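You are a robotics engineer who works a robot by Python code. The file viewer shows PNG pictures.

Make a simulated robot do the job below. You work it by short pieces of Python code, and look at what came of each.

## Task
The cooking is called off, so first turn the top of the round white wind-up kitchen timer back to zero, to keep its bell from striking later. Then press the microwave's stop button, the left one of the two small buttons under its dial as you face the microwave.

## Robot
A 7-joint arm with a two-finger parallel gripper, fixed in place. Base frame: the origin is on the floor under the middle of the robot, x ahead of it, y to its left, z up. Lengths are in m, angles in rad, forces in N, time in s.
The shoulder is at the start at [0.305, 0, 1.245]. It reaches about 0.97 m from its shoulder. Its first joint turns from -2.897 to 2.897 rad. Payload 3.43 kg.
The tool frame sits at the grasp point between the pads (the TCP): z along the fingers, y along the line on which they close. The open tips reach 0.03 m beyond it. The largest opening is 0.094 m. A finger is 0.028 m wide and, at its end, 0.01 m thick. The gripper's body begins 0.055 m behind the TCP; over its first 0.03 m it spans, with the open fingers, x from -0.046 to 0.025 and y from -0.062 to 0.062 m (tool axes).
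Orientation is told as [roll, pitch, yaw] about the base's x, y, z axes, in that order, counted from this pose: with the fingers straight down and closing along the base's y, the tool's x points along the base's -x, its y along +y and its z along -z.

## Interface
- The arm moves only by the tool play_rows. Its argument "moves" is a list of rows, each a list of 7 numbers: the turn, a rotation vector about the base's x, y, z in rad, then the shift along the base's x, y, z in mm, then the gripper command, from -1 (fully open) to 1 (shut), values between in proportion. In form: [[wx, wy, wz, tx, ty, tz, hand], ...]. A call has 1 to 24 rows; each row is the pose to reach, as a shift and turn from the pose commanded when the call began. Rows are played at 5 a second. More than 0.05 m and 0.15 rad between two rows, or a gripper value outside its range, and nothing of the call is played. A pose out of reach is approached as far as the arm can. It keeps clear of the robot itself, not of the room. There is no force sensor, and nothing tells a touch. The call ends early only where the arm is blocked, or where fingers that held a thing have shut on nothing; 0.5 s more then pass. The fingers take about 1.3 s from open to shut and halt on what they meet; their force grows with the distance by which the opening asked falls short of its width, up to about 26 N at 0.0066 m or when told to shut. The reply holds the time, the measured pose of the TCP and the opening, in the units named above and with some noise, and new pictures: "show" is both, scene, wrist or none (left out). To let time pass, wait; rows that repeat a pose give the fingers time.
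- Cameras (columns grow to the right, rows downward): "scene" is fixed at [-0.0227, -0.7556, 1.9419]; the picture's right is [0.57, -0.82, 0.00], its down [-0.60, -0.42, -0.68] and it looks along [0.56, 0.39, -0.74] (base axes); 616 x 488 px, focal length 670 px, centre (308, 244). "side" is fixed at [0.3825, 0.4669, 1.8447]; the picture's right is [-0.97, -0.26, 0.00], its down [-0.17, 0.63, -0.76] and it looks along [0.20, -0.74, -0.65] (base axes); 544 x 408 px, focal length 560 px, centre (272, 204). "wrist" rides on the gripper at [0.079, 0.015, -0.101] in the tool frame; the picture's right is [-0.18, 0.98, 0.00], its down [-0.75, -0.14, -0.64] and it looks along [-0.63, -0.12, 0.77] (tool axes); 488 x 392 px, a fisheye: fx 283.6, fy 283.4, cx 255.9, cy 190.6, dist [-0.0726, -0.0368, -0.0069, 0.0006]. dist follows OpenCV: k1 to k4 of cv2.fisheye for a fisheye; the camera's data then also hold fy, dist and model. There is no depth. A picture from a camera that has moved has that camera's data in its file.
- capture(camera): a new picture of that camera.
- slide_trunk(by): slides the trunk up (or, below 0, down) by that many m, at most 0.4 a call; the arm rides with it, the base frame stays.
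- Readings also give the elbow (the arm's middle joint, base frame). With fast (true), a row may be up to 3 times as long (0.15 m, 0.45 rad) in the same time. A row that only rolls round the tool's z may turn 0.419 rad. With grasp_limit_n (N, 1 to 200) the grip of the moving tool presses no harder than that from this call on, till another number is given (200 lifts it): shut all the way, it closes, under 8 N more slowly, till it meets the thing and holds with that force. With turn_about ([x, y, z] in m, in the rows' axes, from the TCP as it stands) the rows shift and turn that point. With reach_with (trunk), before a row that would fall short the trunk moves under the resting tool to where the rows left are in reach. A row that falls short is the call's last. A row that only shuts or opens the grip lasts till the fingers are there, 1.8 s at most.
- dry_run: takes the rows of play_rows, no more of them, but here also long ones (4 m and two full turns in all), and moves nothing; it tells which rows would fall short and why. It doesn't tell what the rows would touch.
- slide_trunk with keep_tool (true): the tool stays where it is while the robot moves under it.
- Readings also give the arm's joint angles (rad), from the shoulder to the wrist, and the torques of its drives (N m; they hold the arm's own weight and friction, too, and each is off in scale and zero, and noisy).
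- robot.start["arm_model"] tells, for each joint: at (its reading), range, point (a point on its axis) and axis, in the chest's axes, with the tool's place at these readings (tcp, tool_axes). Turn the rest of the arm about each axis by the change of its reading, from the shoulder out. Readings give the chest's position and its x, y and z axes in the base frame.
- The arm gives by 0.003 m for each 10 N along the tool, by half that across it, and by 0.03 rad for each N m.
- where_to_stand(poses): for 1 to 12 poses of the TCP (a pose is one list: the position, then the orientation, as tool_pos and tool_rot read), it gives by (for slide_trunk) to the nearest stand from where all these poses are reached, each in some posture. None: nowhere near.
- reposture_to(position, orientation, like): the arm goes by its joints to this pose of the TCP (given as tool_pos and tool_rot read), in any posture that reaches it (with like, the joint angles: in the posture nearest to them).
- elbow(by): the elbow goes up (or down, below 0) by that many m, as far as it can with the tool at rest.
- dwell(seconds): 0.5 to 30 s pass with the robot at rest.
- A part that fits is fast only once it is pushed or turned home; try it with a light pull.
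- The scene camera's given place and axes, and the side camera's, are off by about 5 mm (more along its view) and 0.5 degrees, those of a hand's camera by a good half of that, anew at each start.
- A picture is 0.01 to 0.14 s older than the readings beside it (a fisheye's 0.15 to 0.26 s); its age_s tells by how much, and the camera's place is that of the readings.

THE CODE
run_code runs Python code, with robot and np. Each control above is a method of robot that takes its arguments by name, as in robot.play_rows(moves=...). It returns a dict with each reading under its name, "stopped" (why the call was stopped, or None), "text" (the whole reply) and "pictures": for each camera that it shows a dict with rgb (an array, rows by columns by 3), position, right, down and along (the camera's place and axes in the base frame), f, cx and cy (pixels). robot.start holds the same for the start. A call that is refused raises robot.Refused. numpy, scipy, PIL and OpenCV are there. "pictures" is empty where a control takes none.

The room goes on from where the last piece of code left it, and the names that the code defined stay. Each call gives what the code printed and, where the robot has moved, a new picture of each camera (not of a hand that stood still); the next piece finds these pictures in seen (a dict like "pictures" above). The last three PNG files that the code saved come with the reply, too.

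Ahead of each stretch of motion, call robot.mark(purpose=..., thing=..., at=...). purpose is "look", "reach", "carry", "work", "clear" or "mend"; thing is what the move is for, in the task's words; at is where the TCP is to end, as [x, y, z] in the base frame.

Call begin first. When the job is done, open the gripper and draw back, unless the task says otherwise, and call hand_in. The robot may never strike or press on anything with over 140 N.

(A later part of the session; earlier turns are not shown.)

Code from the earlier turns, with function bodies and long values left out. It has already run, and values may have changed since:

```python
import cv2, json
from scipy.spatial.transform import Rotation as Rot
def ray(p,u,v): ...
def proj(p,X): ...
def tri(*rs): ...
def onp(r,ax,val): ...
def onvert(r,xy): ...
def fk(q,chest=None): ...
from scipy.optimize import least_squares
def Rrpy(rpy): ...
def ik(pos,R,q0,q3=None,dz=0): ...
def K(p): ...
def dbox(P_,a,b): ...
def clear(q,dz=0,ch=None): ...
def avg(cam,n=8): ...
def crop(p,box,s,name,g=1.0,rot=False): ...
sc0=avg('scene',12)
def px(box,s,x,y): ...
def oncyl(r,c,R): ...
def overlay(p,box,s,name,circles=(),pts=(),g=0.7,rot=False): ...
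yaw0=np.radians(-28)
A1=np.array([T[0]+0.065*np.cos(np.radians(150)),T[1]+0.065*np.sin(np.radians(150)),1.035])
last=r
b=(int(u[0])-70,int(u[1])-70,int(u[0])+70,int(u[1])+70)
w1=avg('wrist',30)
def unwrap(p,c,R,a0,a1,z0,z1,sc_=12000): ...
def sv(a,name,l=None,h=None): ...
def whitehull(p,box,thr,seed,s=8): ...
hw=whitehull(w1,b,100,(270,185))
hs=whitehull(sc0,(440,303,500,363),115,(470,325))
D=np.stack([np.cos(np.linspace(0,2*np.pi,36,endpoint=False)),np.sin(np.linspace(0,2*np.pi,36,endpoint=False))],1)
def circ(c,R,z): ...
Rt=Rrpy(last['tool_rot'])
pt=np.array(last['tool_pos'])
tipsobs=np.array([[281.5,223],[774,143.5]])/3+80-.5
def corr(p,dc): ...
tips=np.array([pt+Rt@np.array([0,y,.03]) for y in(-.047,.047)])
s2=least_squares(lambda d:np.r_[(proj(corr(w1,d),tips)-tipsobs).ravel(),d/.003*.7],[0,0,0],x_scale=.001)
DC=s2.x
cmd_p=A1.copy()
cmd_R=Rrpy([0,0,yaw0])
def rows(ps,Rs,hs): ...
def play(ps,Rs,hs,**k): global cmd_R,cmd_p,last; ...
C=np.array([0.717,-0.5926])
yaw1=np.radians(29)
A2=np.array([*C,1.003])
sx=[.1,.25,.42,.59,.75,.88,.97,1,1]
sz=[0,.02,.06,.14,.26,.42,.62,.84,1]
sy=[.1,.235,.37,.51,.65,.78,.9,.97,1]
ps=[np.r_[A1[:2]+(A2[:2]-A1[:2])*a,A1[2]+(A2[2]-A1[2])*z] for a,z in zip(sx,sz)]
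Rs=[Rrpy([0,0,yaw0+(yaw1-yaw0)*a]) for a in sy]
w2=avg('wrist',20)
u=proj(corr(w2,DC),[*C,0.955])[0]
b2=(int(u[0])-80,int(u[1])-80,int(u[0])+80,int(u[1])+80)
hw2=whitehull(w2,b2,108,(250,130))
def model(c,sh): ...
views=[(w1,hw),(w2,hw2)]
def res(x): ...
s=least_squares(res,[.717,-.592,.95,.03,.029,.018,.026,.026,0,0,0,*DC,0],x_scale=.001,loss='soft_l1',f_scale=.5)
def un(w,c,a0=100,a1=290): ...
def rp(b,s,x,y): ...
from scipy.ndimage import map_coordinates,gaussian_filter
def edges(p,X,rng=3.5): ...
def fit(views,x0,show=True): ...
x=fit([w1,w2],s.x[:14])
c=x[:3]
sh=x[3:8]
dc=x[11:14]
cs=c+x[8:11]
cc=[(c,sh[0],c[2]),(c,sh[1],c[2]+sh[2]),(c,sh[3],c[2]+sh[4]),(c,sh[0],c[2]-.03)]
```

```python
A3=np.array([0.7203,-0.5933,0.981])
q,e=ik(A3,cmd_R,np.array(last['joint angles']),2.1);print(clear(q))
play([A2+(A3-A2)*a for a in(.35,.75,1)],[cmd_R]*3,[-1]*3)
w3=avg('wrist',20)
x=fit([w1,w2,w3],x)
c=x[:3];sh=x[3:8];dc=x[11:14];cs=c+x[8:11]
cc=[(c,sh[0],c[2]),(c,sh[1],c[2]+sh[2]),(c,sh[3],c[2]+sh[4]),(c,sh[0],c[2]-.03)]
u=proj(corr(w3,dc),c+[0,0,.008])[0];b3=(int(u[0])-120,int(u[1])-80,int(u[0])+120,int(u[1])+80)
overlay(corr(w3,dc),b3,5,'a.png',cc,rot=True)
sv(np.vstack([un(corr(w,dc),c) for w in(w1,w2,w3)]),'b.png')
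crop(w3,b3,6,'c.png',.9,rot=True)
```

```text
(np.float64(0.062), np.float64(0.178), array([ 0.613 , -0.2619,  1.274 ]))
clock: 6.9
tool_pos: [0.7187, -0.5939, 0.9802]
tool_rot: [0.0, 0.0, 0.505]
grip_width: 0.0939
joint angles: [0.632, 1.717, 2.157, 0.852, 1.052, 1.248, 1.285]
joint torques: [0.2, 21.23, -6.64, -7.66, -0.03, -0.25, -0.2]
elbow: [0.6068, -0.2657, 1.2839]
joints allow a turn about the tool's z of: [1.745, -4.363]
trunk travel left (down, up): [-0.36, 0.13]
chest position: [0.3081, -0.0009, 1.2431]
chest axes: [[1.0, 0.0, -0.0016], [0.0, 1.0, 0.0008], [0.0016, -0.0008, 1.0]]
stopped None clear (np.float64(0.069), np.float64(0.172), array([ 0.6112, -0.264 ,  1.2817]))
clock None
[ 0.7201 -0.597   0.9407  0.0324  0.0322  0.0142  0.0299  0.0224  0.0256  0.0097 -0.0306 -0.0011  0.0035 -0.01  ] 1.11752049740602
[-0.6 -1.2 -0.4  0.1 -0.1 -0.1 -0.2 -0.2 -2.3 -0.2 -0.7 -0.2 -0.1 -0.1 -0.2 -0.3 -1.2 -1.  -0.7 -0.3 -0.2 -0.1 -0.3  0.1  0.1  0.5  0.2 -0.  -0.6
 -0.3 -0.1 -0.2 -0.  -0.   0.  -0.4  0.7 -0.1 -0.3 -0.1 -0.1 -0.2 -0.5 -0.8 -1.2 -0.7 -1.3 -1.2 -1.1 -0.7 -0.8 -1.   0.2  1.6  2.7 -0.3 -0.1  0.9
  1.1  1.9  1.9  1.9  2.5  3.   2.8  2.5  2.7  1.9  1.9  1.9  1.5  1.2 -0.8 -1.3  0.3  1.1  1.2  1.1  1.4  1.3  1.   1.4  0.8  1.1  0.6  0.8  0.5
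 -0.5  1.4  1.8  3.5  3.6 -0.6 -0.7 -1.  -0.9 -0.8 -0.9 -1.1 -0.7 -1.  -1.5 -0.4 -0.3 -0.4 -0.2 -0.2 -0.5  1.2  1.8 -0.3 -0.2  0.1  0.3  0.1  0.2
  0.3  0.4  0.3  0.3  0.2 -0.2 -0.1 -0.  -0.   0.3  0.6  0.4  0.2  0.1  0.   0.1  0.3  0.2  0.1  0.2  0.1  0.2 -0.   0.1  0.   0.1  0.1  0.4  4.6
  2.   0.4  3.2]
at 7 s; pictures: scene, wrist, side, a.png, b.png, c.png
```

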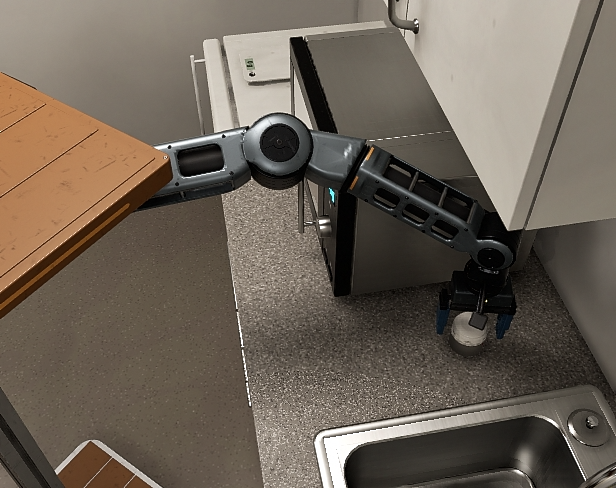

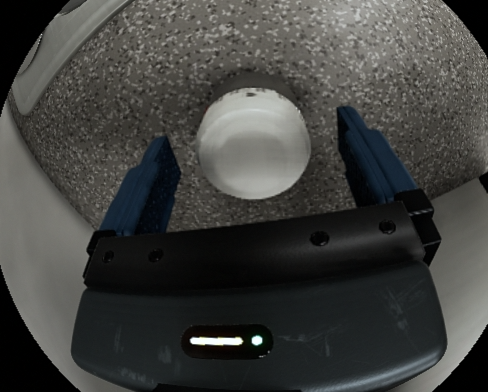

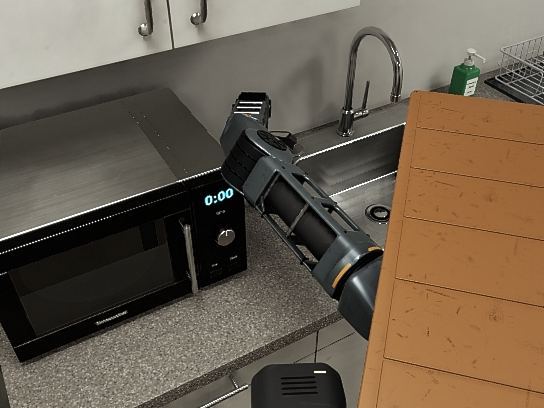

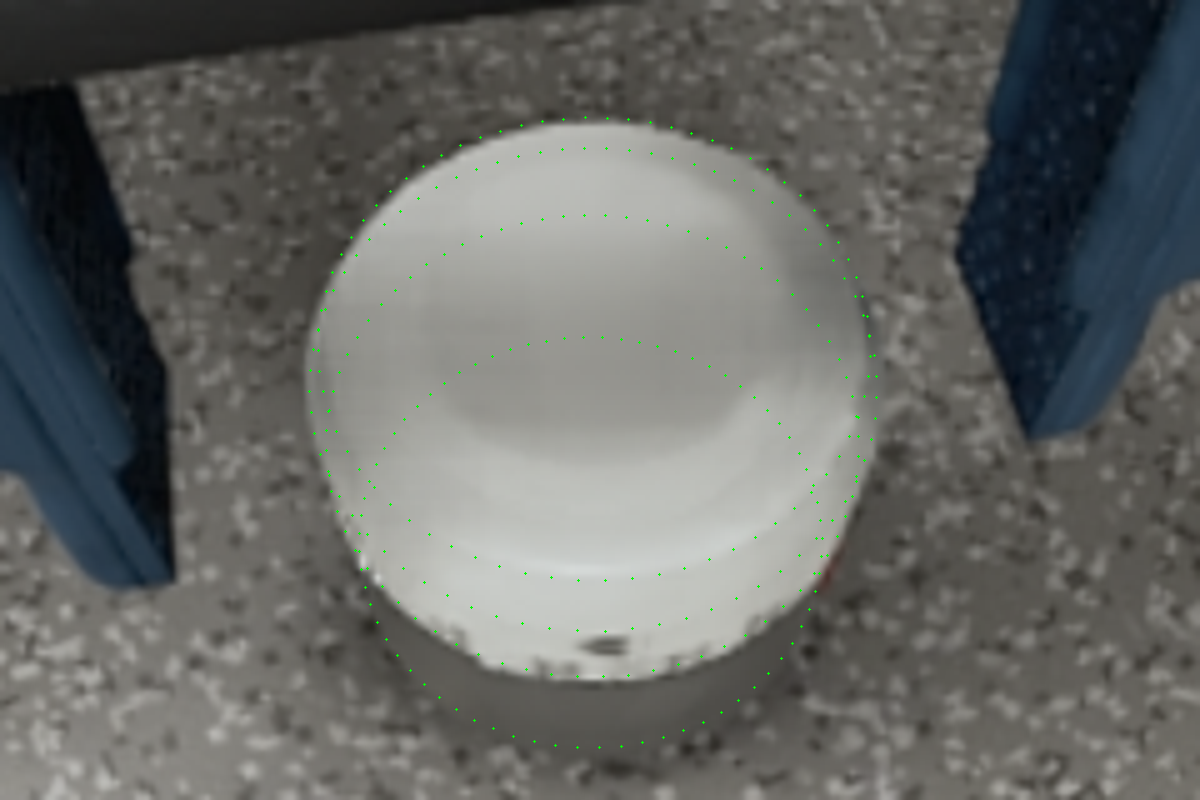

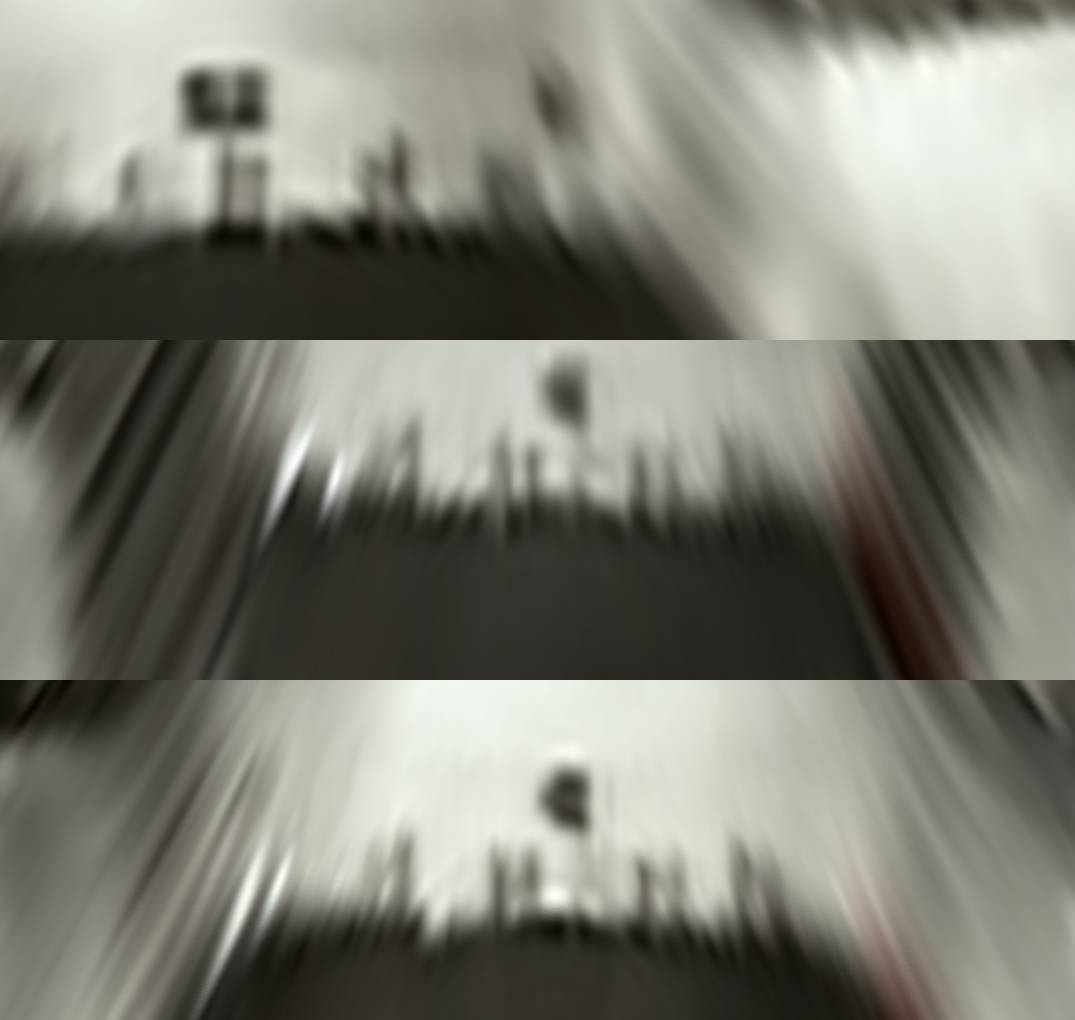

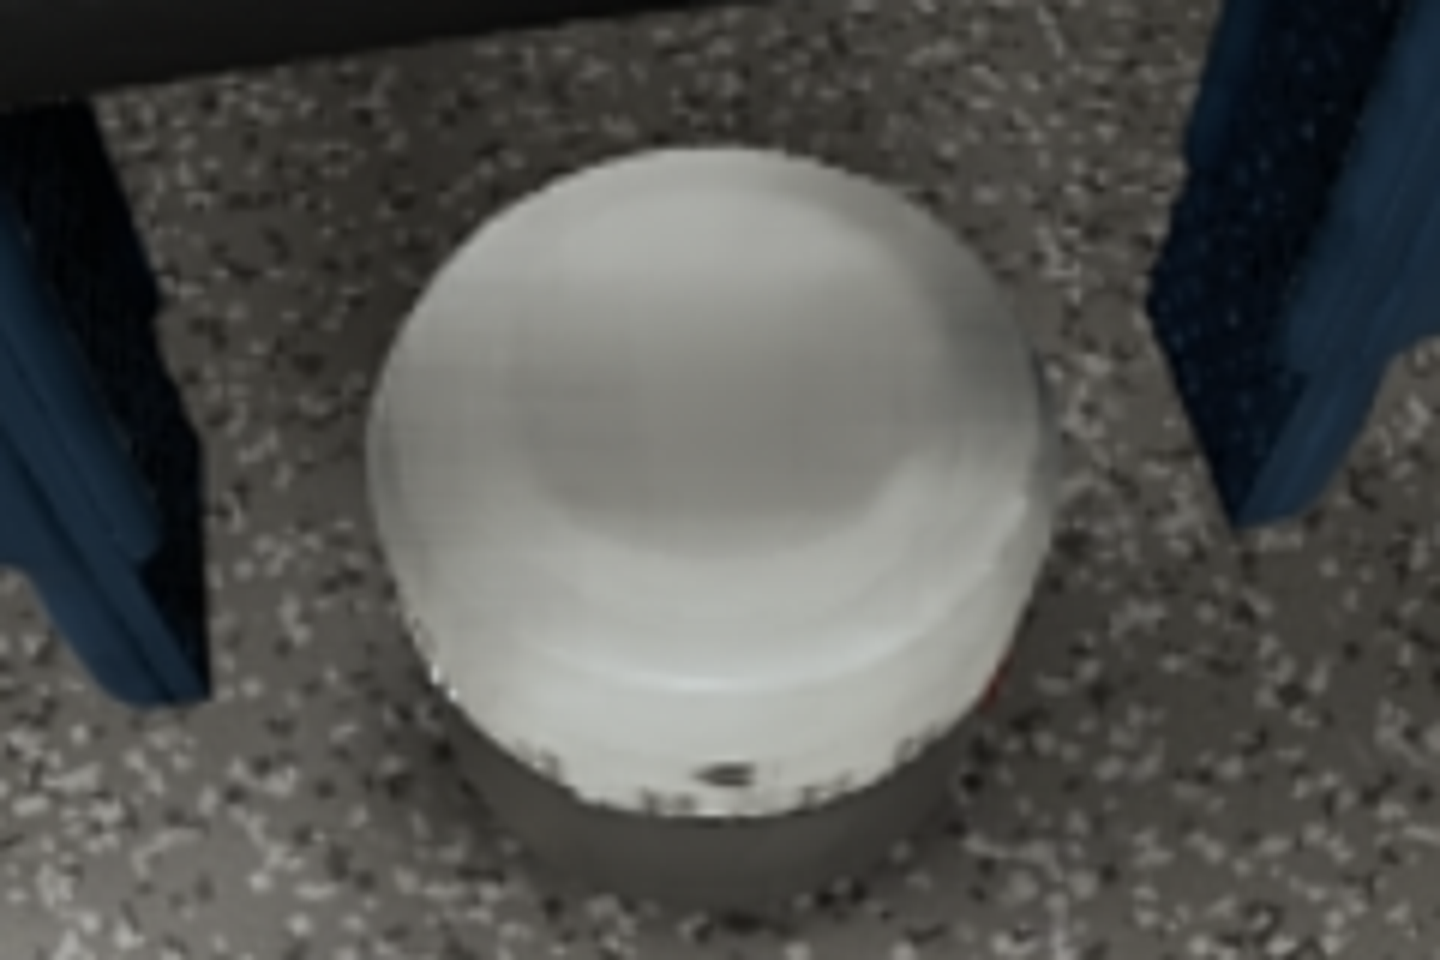

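```python
pp=np.array([robot.capture(camera='wrist')['pictures']['wrist']['position'] for _ in range(10)]);print(pp.mean(0),pp.std(0),w3['position'])
for w,A,y in((w1,A1,yaw0),(w2,A2,yaw1),(w3,A3,yaw1)):
    print(Rrpy([0,0,y]).T@(w['position']-A),Rrpy([0,0,y]).T@w['along'])
def sh_(p,d): q=dict(p);q['position']=np.array(p['position'])+d;return q
def fit2(views,x0):
    x=np.r_[x0[:14],np.zeros(3*len(views))]
    V=lambda x:[sh_(corr(w,x[11:14]),x[14+3*i:17+3*i]) for i,w in enumerate(views)]
    for it in range(3):
        E=[edges(w,model(x[:3],x[3:8])) for w in V(x)];Es=edges(sc0,model(x[:3]+x[8:11],x[3:8]),2)
        def res(x):
            c=x[:3];sh=x[3:8];off=x[8:11];dc=x[11:14]
            e=[(proj(w,model(c,sh))@D.T).max(0)-h for w,h in zip(V(x),E)]
            e2=(proj(sc0,model(c+off,sh))@D.T).max(0)-Es
            return np.r_[np.concatenate(e),e2,(proj(corr(w1,dc),tips)-tipsobs).ravel()*.5]
        def rr(x):
            r=res(x);r=np.sign(r)*np.sqrt(2*.16*(np.sqrt(1+r*r/.16)-1))
            return np.r_[r,x[8:11]/0.01*.6,(x[3:8]-[.03,.029,.018,.026,.026])/.01*.3,x[11:14]/.003*.6,x[14:]/.0008*.6]
        x=least_squares(rr,x,x_scale=.001).x
    print(x,np.median(abs(res(x))),res(x)[-4:])
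    return x,V(x)
xx,Vs=fit2([w1,w2,w3],x)
sc3=avg('scene',10)
Rt3=Rrpy(last['tool_rot']);p3=np.array([.7197,-.5935,.9806])
overlay(sc3,(425,290,530,370),11,'a.png',pts=[p3+Rt3@np.array([a,y,.03]) for a in(-.013,.013) for y in(-.047,.047,-.057,.057)],g=.5)
```

```text
[ 0.6432 -0.6194  1.0805] [0. 0. 0.] [ 0.6432 -0.6194  1.0805]
[ 0.0782  0.0139 -0.1006] [-0.6318 -0.1171  0.7662]
[ 0.0769  0.0154 -0.0996] [-0.6294 -0.1196  0.7678]
[ 0.0801  0.0146 -0.0995] [-0.63   -0.1188  0.7675]
[ 0.7216 -0.5934  0.9422  0.0311  0.0312  0.0137  0.0283  0.022   0.0003  0.0009  0.0002  0.0021  0.0044 -0.0024  0.0004  0.0009 -0.0018 -0.0013
 -0.0007  0.0007  0.0009 -0.0002  0.0011] 0.19934865636878385 [ 0.3348  0.5836 -0.516   0.9687]
clock None
at 7 s; pictures: a.png
```

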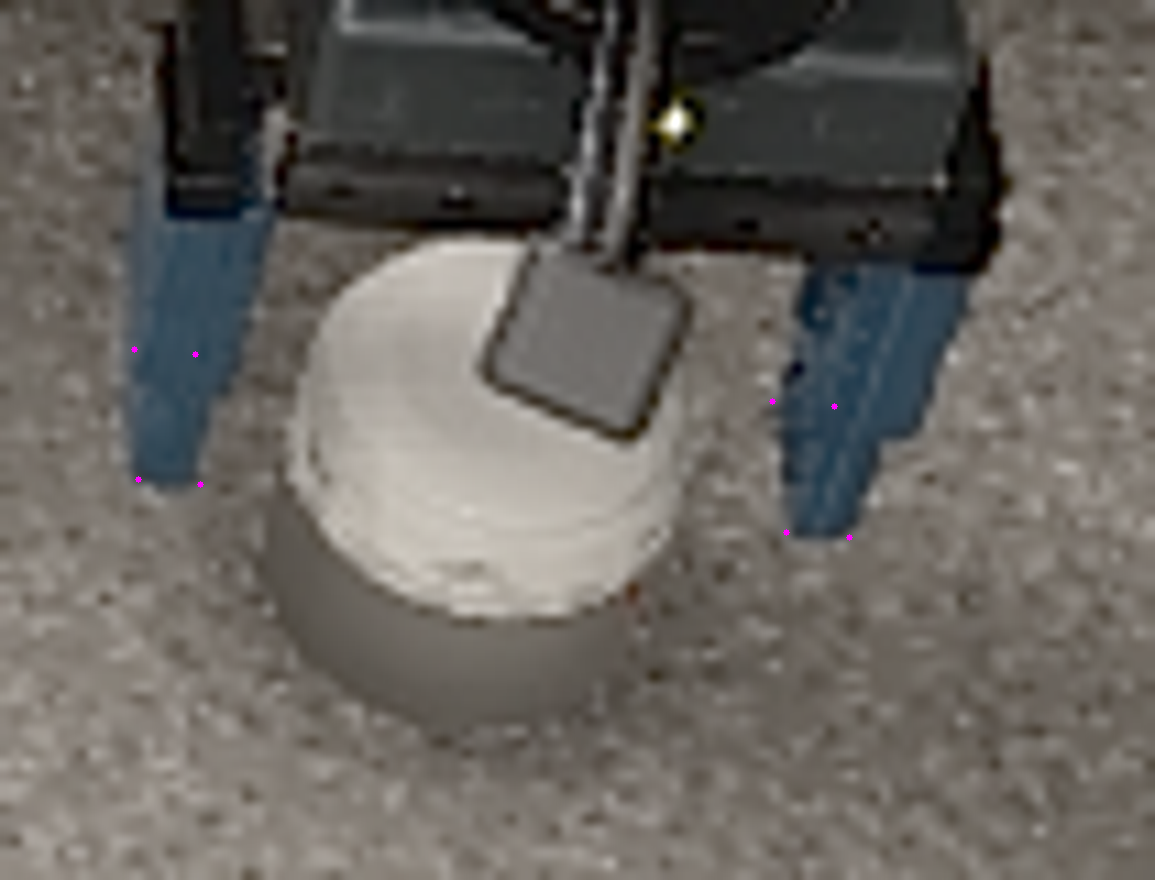

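```python
A4=np.array([0.7215,-0.593,0.978])
robot.mark(purpose="reach",thing="top of the kitchen timer",at=A4.tolist())
play([A4,A4],[cmd_R]*2,[-0.7,1],grasp_limit_n=12)
w4=avg('wrist',12);sc4=avg('scene',12)
crop(w4,b3,5,'a.png',.9,rot=True);crop(sc4,(425,290,530,370),11,'b.png',.6)
```

```text
clock: 9.3
tool_pos: [0.7216, -0.5938, 0.9772]
tool_rot: [0.003, 0.002, 0.504]
grip_width: 0.0609
joint angles: [0.634, 1.709, 2.155, 0.834, 1.051, 1.253, 1.297]
joint torques: [0.61, 20.22, -5.71, -8.51, -0.03, -0.26, -0.19]
elbow: [0.6114, -0.2636, 1.2797]
joints allow a turn about the tool's z of: [1.745, -4.363]
trunk travel left (down, up): [-0.36, 0.13]
chest position: [0.3081, -0.0009, 1.2431]
chest axes: [[1.0, 0.0, -0.0016], [0.0, 1.0, 0.0008], [0.0016, -0.0008, 1.0]]
stopped None clear (np.float64(0.066), np.float64(0.174), array([ 0.6108, -0.2648,  1.2786]))
clock None
clock None
at 9 s; pictures: scene, wrist, side, a.png, b.png
```

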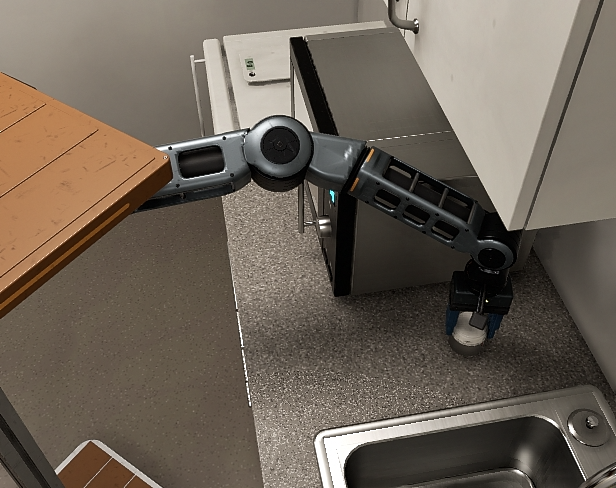

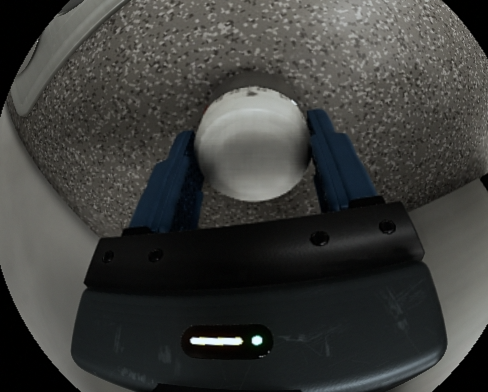

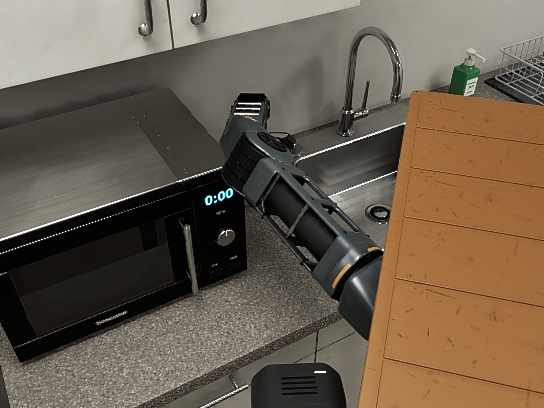

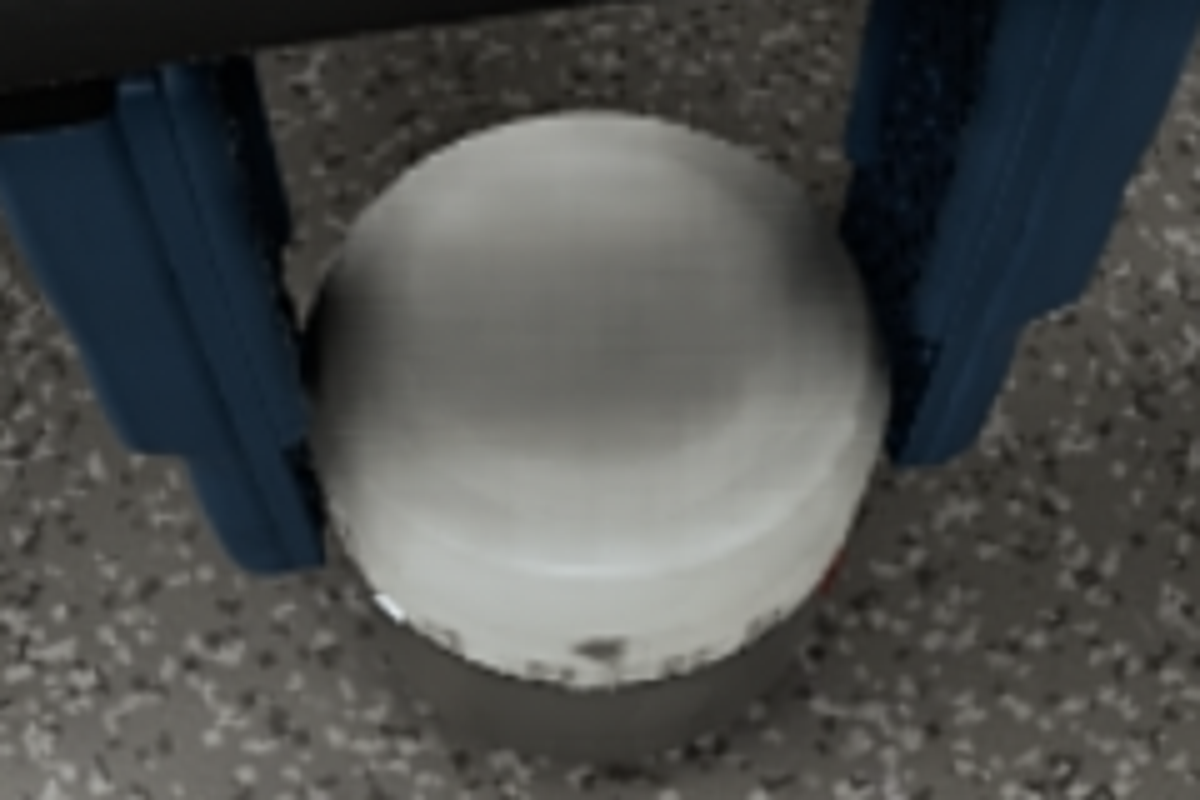

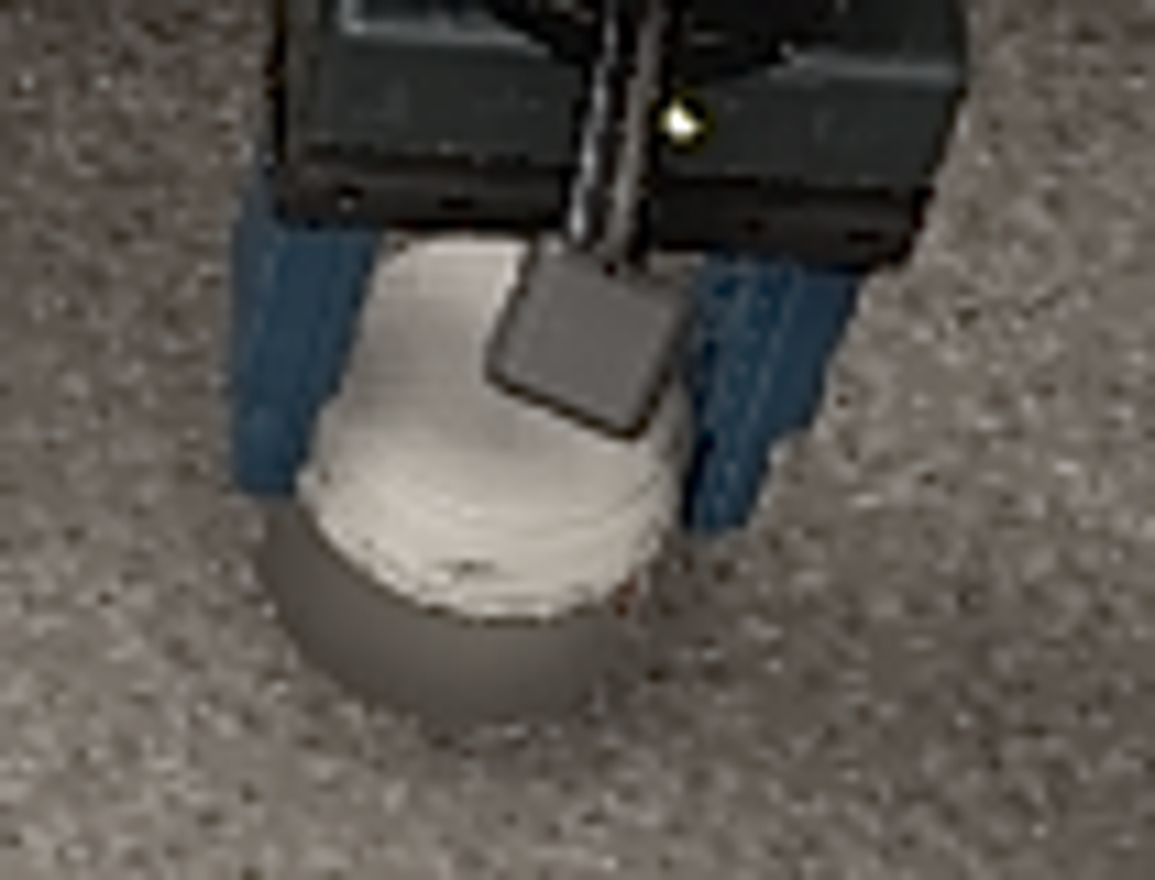

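```python
A5=A4-[0,0,0.0018]
robot.mark(purpose="work",thing="top of the kitchen timer",at=A5.tolist())
ang=[0,4,11,19,27,35,41,45]
play([A5]*len(ang),[Rrpy([0,0,yaw1+np.radians(a)]) for a in ang],[1]*len(ang))
w5=avg('wrist',12);sc5=avg('scene',12)
crop(w5,b3,5,'a.png',.9,rot=True);crop(sc5,(425,290,530,370),11,'b.png',.6)
```

```text
clock: 11.3
tool_pos: [0.7212, -0.5937, 0.9771]
tool_rot: [0.0, 0.003, 1.29]
grip_width: 0.0609
joint angles: [0.634, 1.716, 2.166, 0.845, 1.044, 1.243, 0.506]
joint torques: [-0.79, 19.07, -5.02, -5.9, -0.19, -0.14, -0.17]
elbow: [0.6103, -0.2637, 1.2809]
joints allow a turn about the tool's z of: [2.443, -3.491]
trunk travel left (down, up): [-0.36, 0.13]
chest position: [0.3065, -0.0022, 1.2443]
chest axes: [[1.0, 0.0, -0.0015], [0.0, 1.0, 0.0008], [0.0015, -0.0008, 1.0]]
stopped None clear (np.float64(0.07), np.float64(0.172), array([ 0.6092, -0.2658,  1.2822]))
clock None
clock None
at 11 s; pictures: scene, wrist, side, a.png, b.png
```

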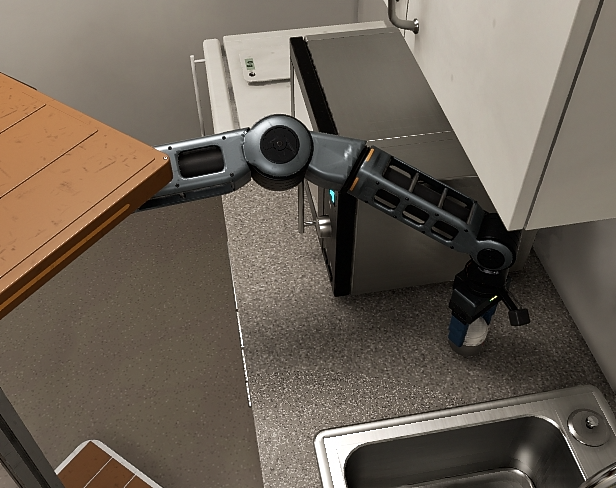

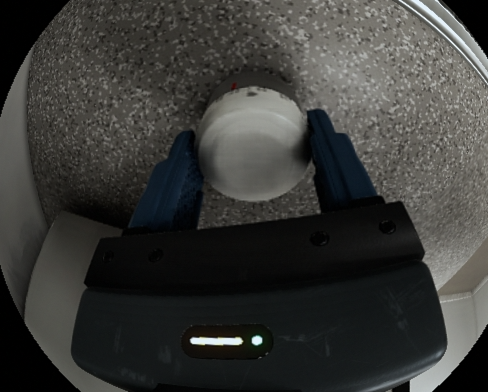

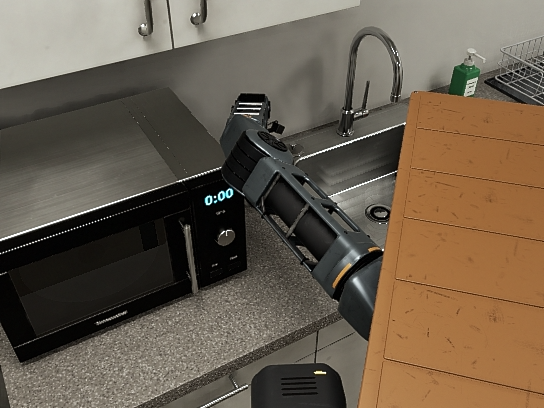

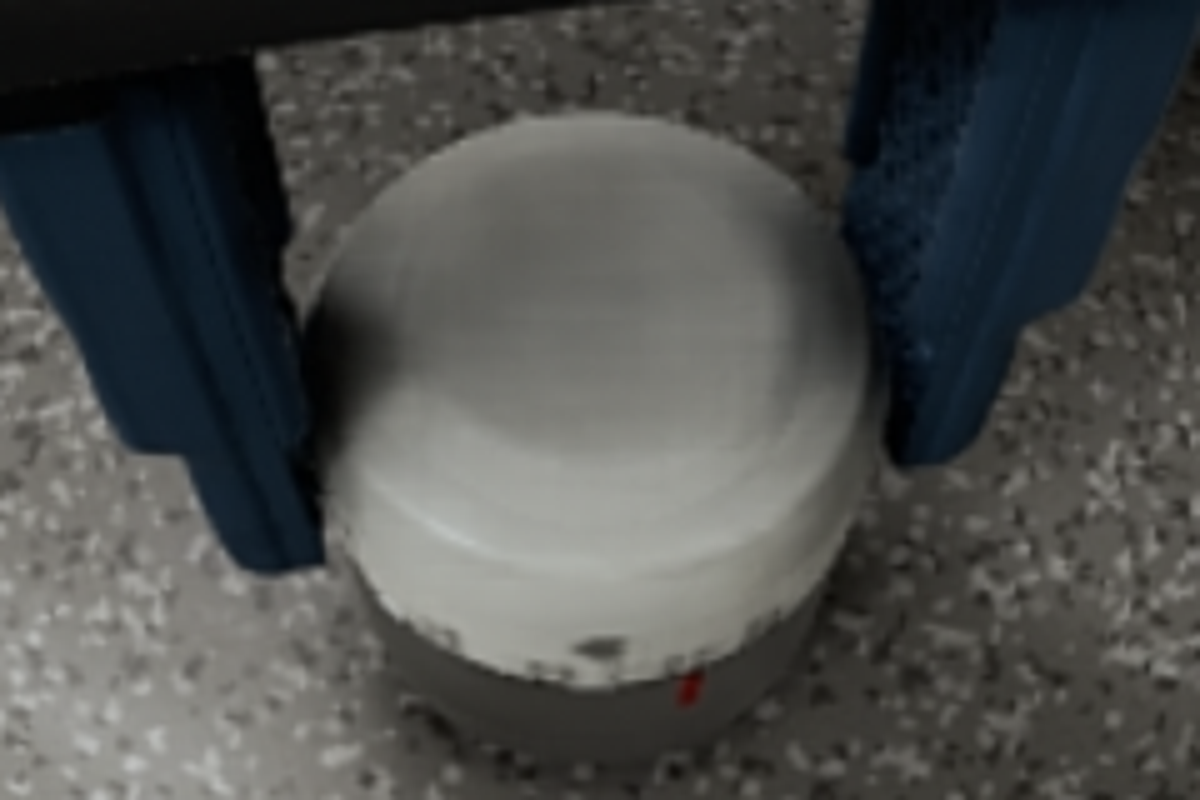

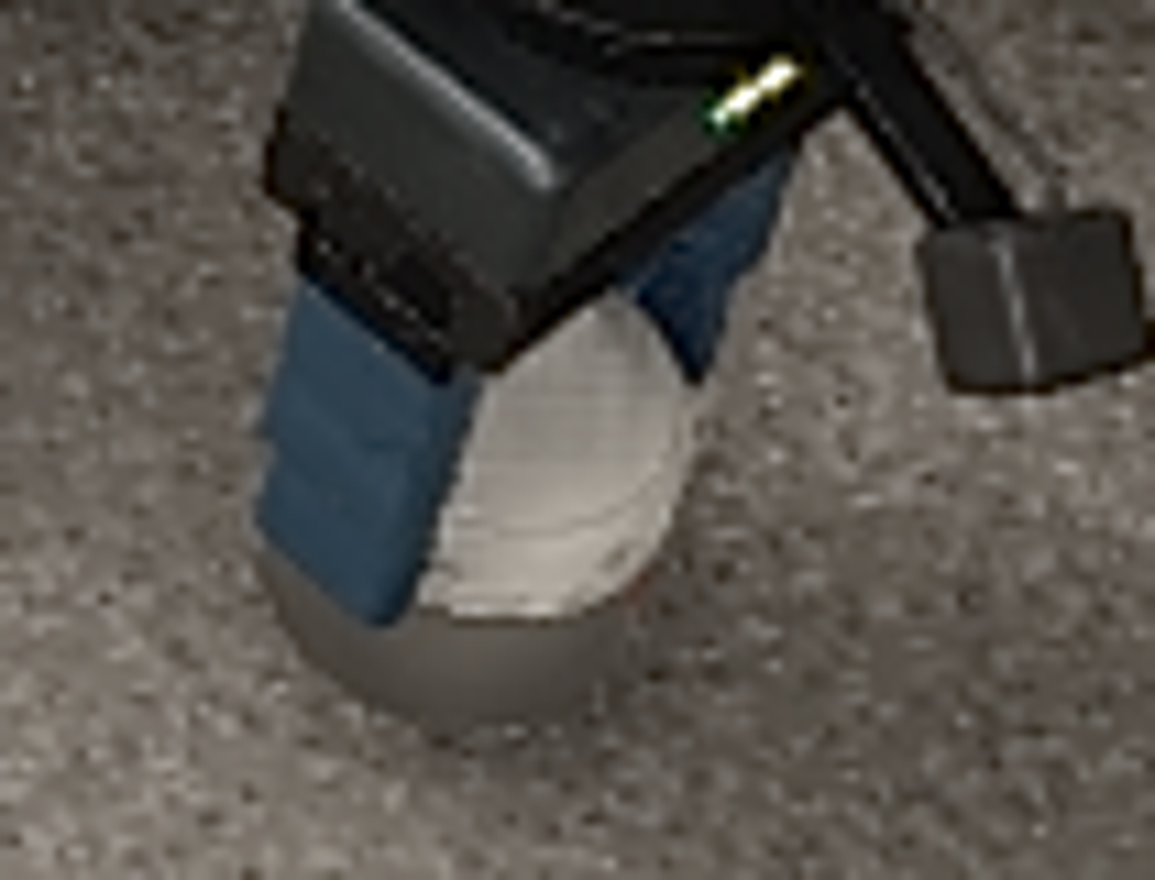

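```python
sh=xx[3:8];dc=xx[11:14];c=xx[:3]
def locate(w,c0):
    w=corr(w,dc);c1=c0.copy()
    for it in range(3):
        E=edges(w,model(c1,sh))
        c1[:2]=least_squares(lambda v:(proj(w,model(np.r_[v,c1[2]],sh))@D.T).max(0)-E,c1[:2],x_scale=.001,loss='soft_l1',f_scale=.4).x
    return w,c1
w,c5=locate(w5,c);print(c5)
print('zero',[oncyl(ray(w,*rp(b3,5,x_,648)),c5,sh[0]) for x_ in(577,602,627)],'red',oncyl(ray(w,*rp(b3,5,690,690)),c5,sh[0]+.0005))
rowsim=[]
for ww,rot_ in((w2,45),(w3,45),(w4,45),(w5,0)):
    w,cc_=locate(ww,c);rowsim.append(un(w,cc_,195-rot_,305-rot_))
im=np.vstack(rowsim)
for a in range(200,305,10): im[:,int((a-195)/110*(im.shape[1]-1))][::6]=[0,1,0]
sv(cv2.resize(im,None,fx=2,fy=.8),'a.png',0,1)
```

```text
[ 0.7209 -0.5914  0.9422]
zero [(np.float64(240.0), np.float64(0.9535)), (np.float64(244.4), np.float64(0.9536)), (np.float64(248.9), np.float64(0.9532))] red (np.float64(262.5), np.float64(0.9361))
at 11 s; pictures: a.png
```

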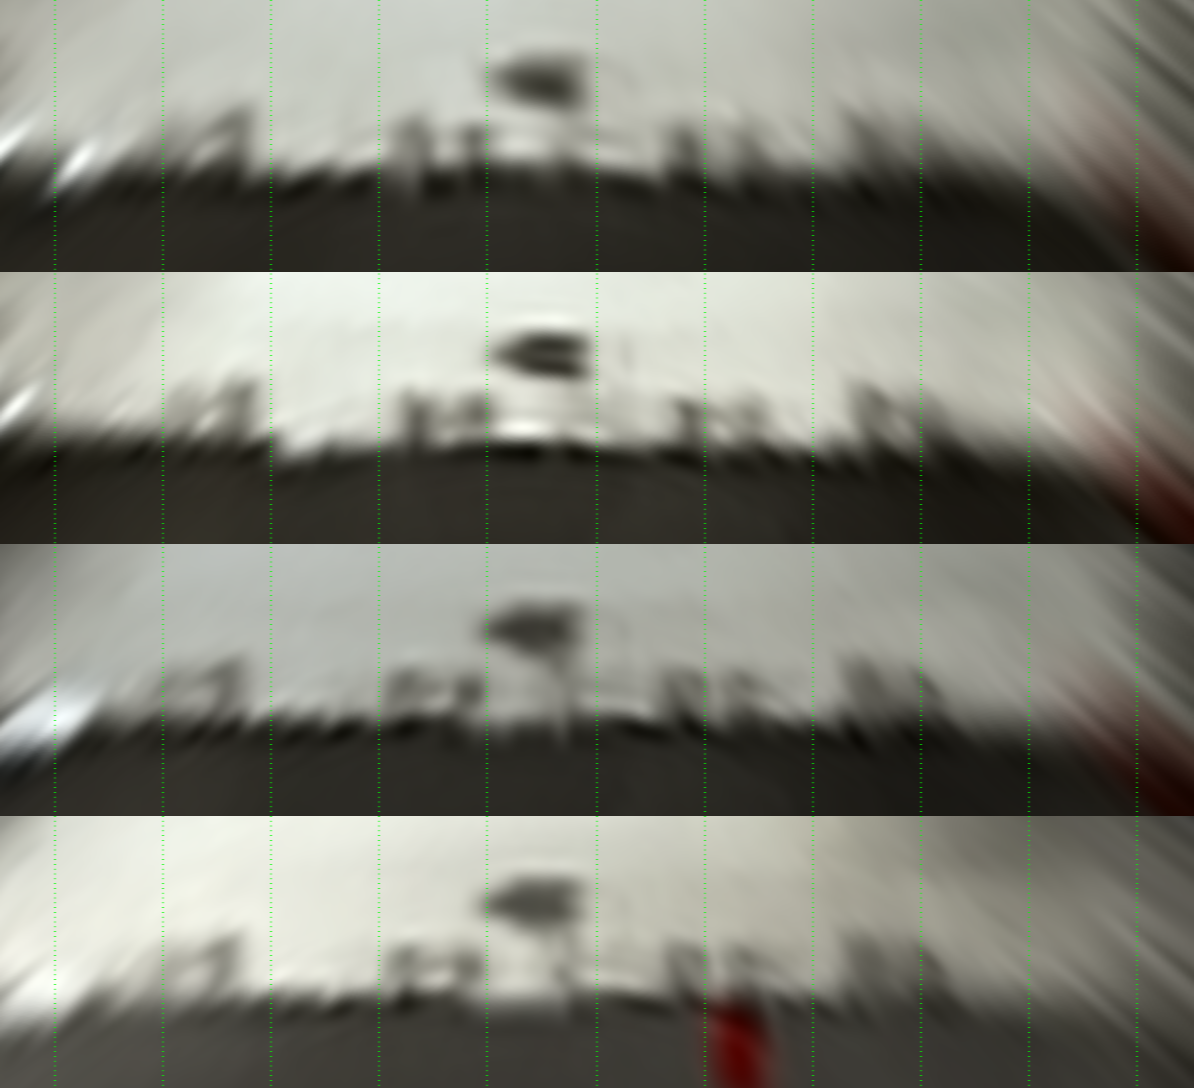

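```python
ang=[49,55,60,63,65]
play([A5]*len(ang),[Rrpy([0,0,yaw1+np.radians(a)]) for a in ang],[1]*len(ang))
w6=avg('wrist',12);sc6=avg('scene',12)
crop(w6,b3,5,'a.png',.9,rot=True);crop(sc6,(425,290,530,370),11,'b.png',.6)
rowsim=[]
for ww,rot_ in((w5,0),(w6,-20)):
    w,cc_=locate(ww,c);rowsim.append(un(w,cc_,195-rot_,305-rot_))
im=np.vstack(rowsim)
for a in range(200,305,10): im[:,int((a-195)/110*(im.shape[1]-1))][::6]=[0,1,0]
sv(cv2.resize(im,None,fx=2,fy=.8),'c.png',0,1)
```

```text
clock: 12.6
tool_pos: [0.7209, -0.5931, 0.9789]
tool_rot: [0.002, 0.001, 1.639]
grip_width: 0.0609
joint angles: [0.637, 1.726, 2.194, 0.848, 1.016, 1.23, 0.164]
joint torques: [1.3, 18.83, -5.1, -6.35, -0.09, -0.18, -0.09]
elbow: [0.6126, -0.2631, 1.2854]
joints allow a turn about the tool's z of: [2.793, -3.142]
trunk travel left (down, up): [-0.36, 0.13]
chest position: [0.3066, -0.0021, 1.2443]
chest axes: [[1.0, 0.0001, -0.0015], [-0.0001, 1.0, 0.0008], [0.0015, -0.0008, 1.0]]
stopped None clear (np.float64(0.072), np.float64(0.17), array([ 0.6087, -0.266 ,  1.2854]))
clock None
clock None
at 13 s; pictures: scene, wrist, side, a.png, b.png, c.png
```

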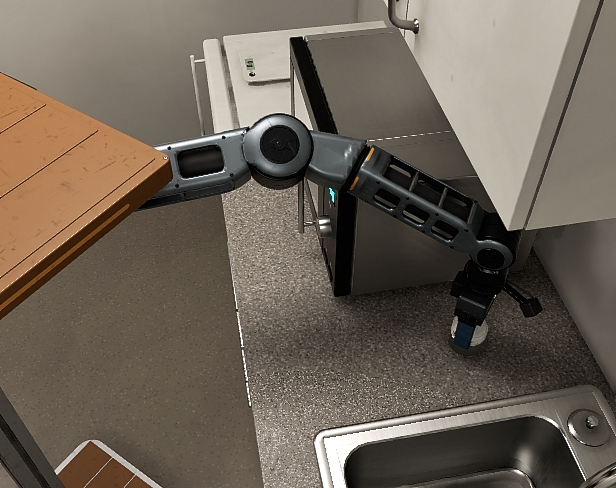

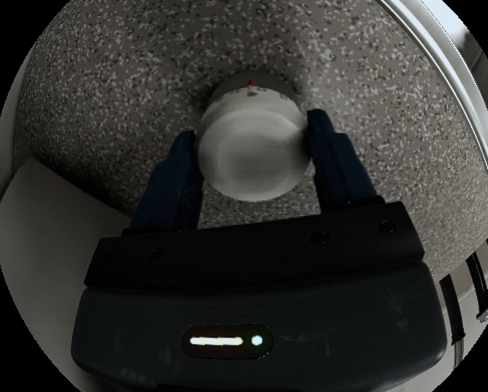

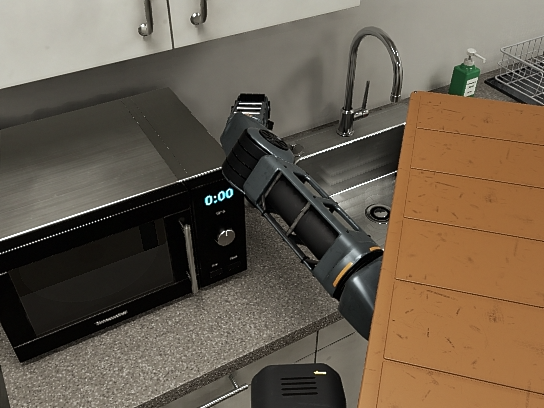

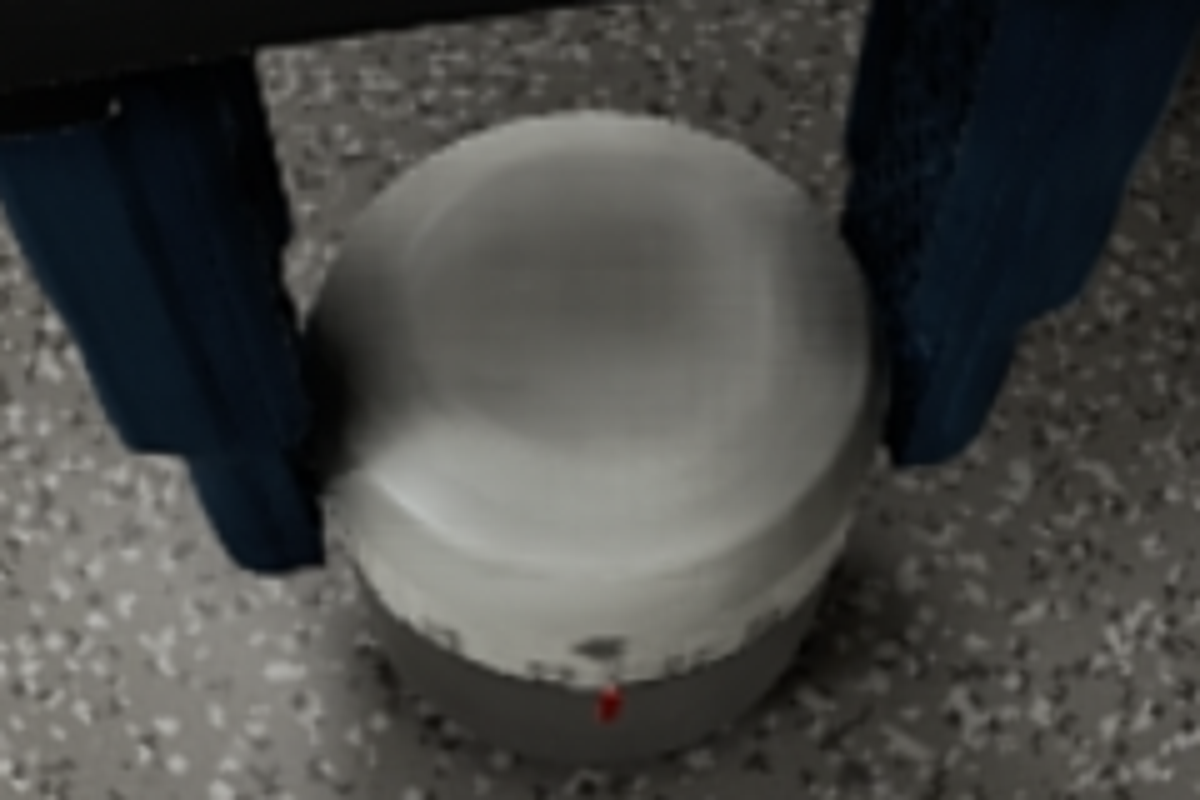

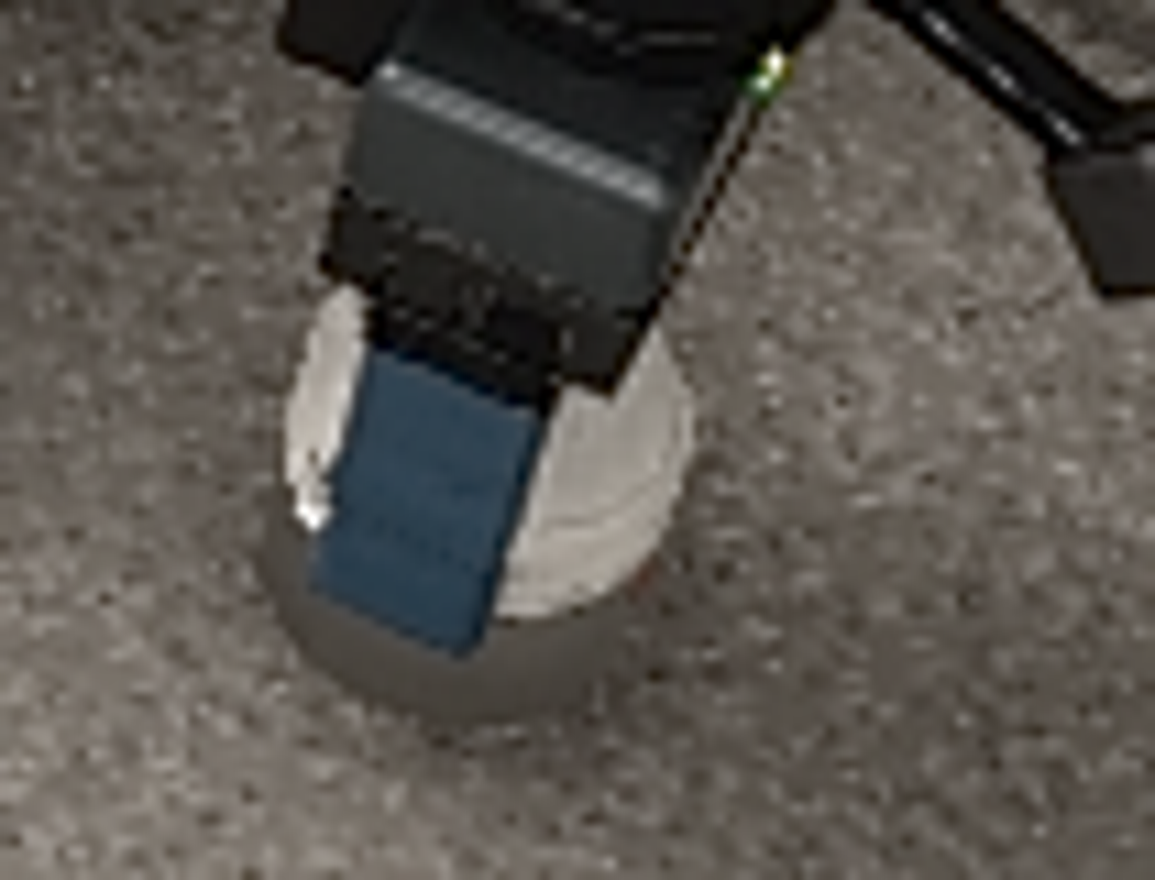

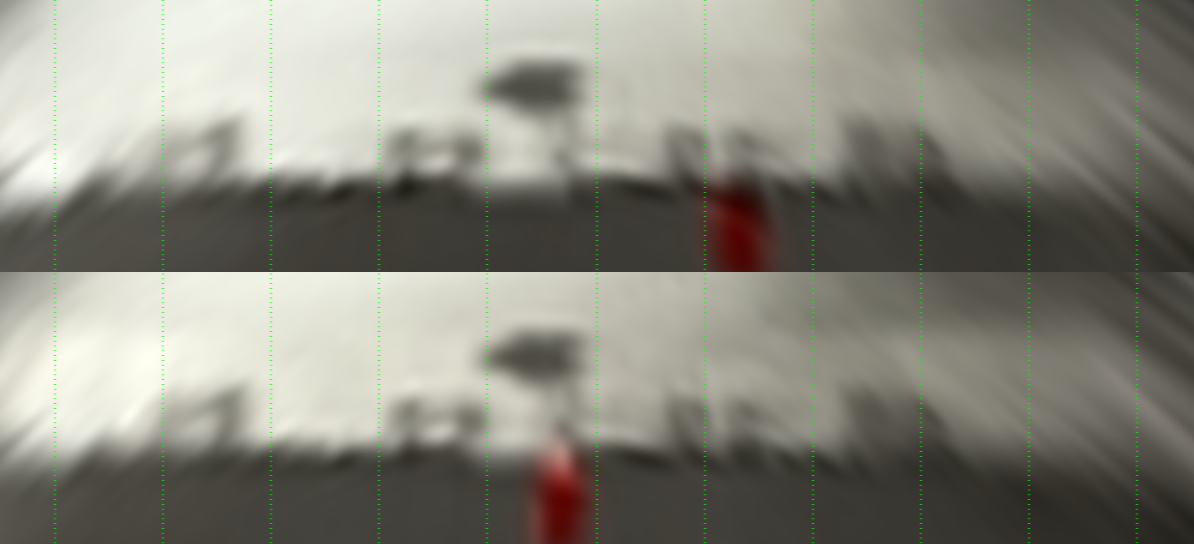

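```python
def redc(p,box):
    a=np.array(p['rgb'],float)[box[1]:box[3],box[0]:box[2]];m=np.clip(a[...,0]-a[...,1]-10,0,None)
    ys,xs=np.mgrid[box[1]:box[3],box[0]:box[2]];return (xs*m).sum()/m.sum(),(ys*m).sum()/m.sum()
ang=[67,69]
play([A5]*len(ang),[Rrpy([0,0,yaw1+np.radians(a)]) for a in ang],[1]*len(ang))
w7=avg('wrist',12);sc7=avg('scene',12);sd7=avg('side',20)
print([redc(w,(220,70,280,100)) for w in(w5,w6,w7)])
rowsim=[]
for ww,rot_ in((w6,-20),(w7,-24)):
    w,cc_=locate(ww,c);rowsim.append(un(w,cc_,195-rot_,305-rot_))
im=np.vstack(rowsim)
for a in range(200,305,10): im[:,int((a-195)/110*(im.shape[1]-1))][::6]=[0,1,0]
sv(cv2.resize(im,None,fx=2,fy=.8),'a.png',0,1)
bS=(175,175,265,305)
crop(sd7,bS,9,'b.png',.45)
bC=(295,205,355,305)
crop(sc7,bC,11,'c.png',.5)
```

```text
clock: 13.3
tool_pos: [0.7209, -0.593, 0.9789]
tool_rot: [0.002, 0.002, 1.712]
grip_width: 0.0609
joint angles: [0.628, 1.712, 2.154, 0.85, 1.056, 1.246, 0.08]
joint torques: [1.33, 19.57, -5.6, -7.09, 0.01, -0.23, -0.18]
elbow: [0.612, -0.2622, 1.2806]
joints allow a turn about the tool's z of: [2.967, -3.142]
trunk travel left (down, up): [-0.36, 0.13]
chest position: [0.3066, -0.0021, 1.244]
chest axes: [[1.0, 0.0, -0.0015], [0.0, 1.0, 0.0007], [0.0015, -0.0007, 1.0]]
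stopped None clear (np.float64(0.068), np.float64(0.174), array([ 0.6108, -0.2641,  1.2807]))
clock None
clock None
clock None
[(np.float64(233.54615559083692), np.float64(85.54842367883873)), (np.float64(249.5661826776971), np.float64(82.77646462941077)), (np.float64(250.64668418119578), np.float64(82.72764907252608))]
at 13 s; pictures: scene, wrist, side, a.png, b.png, c.png
```

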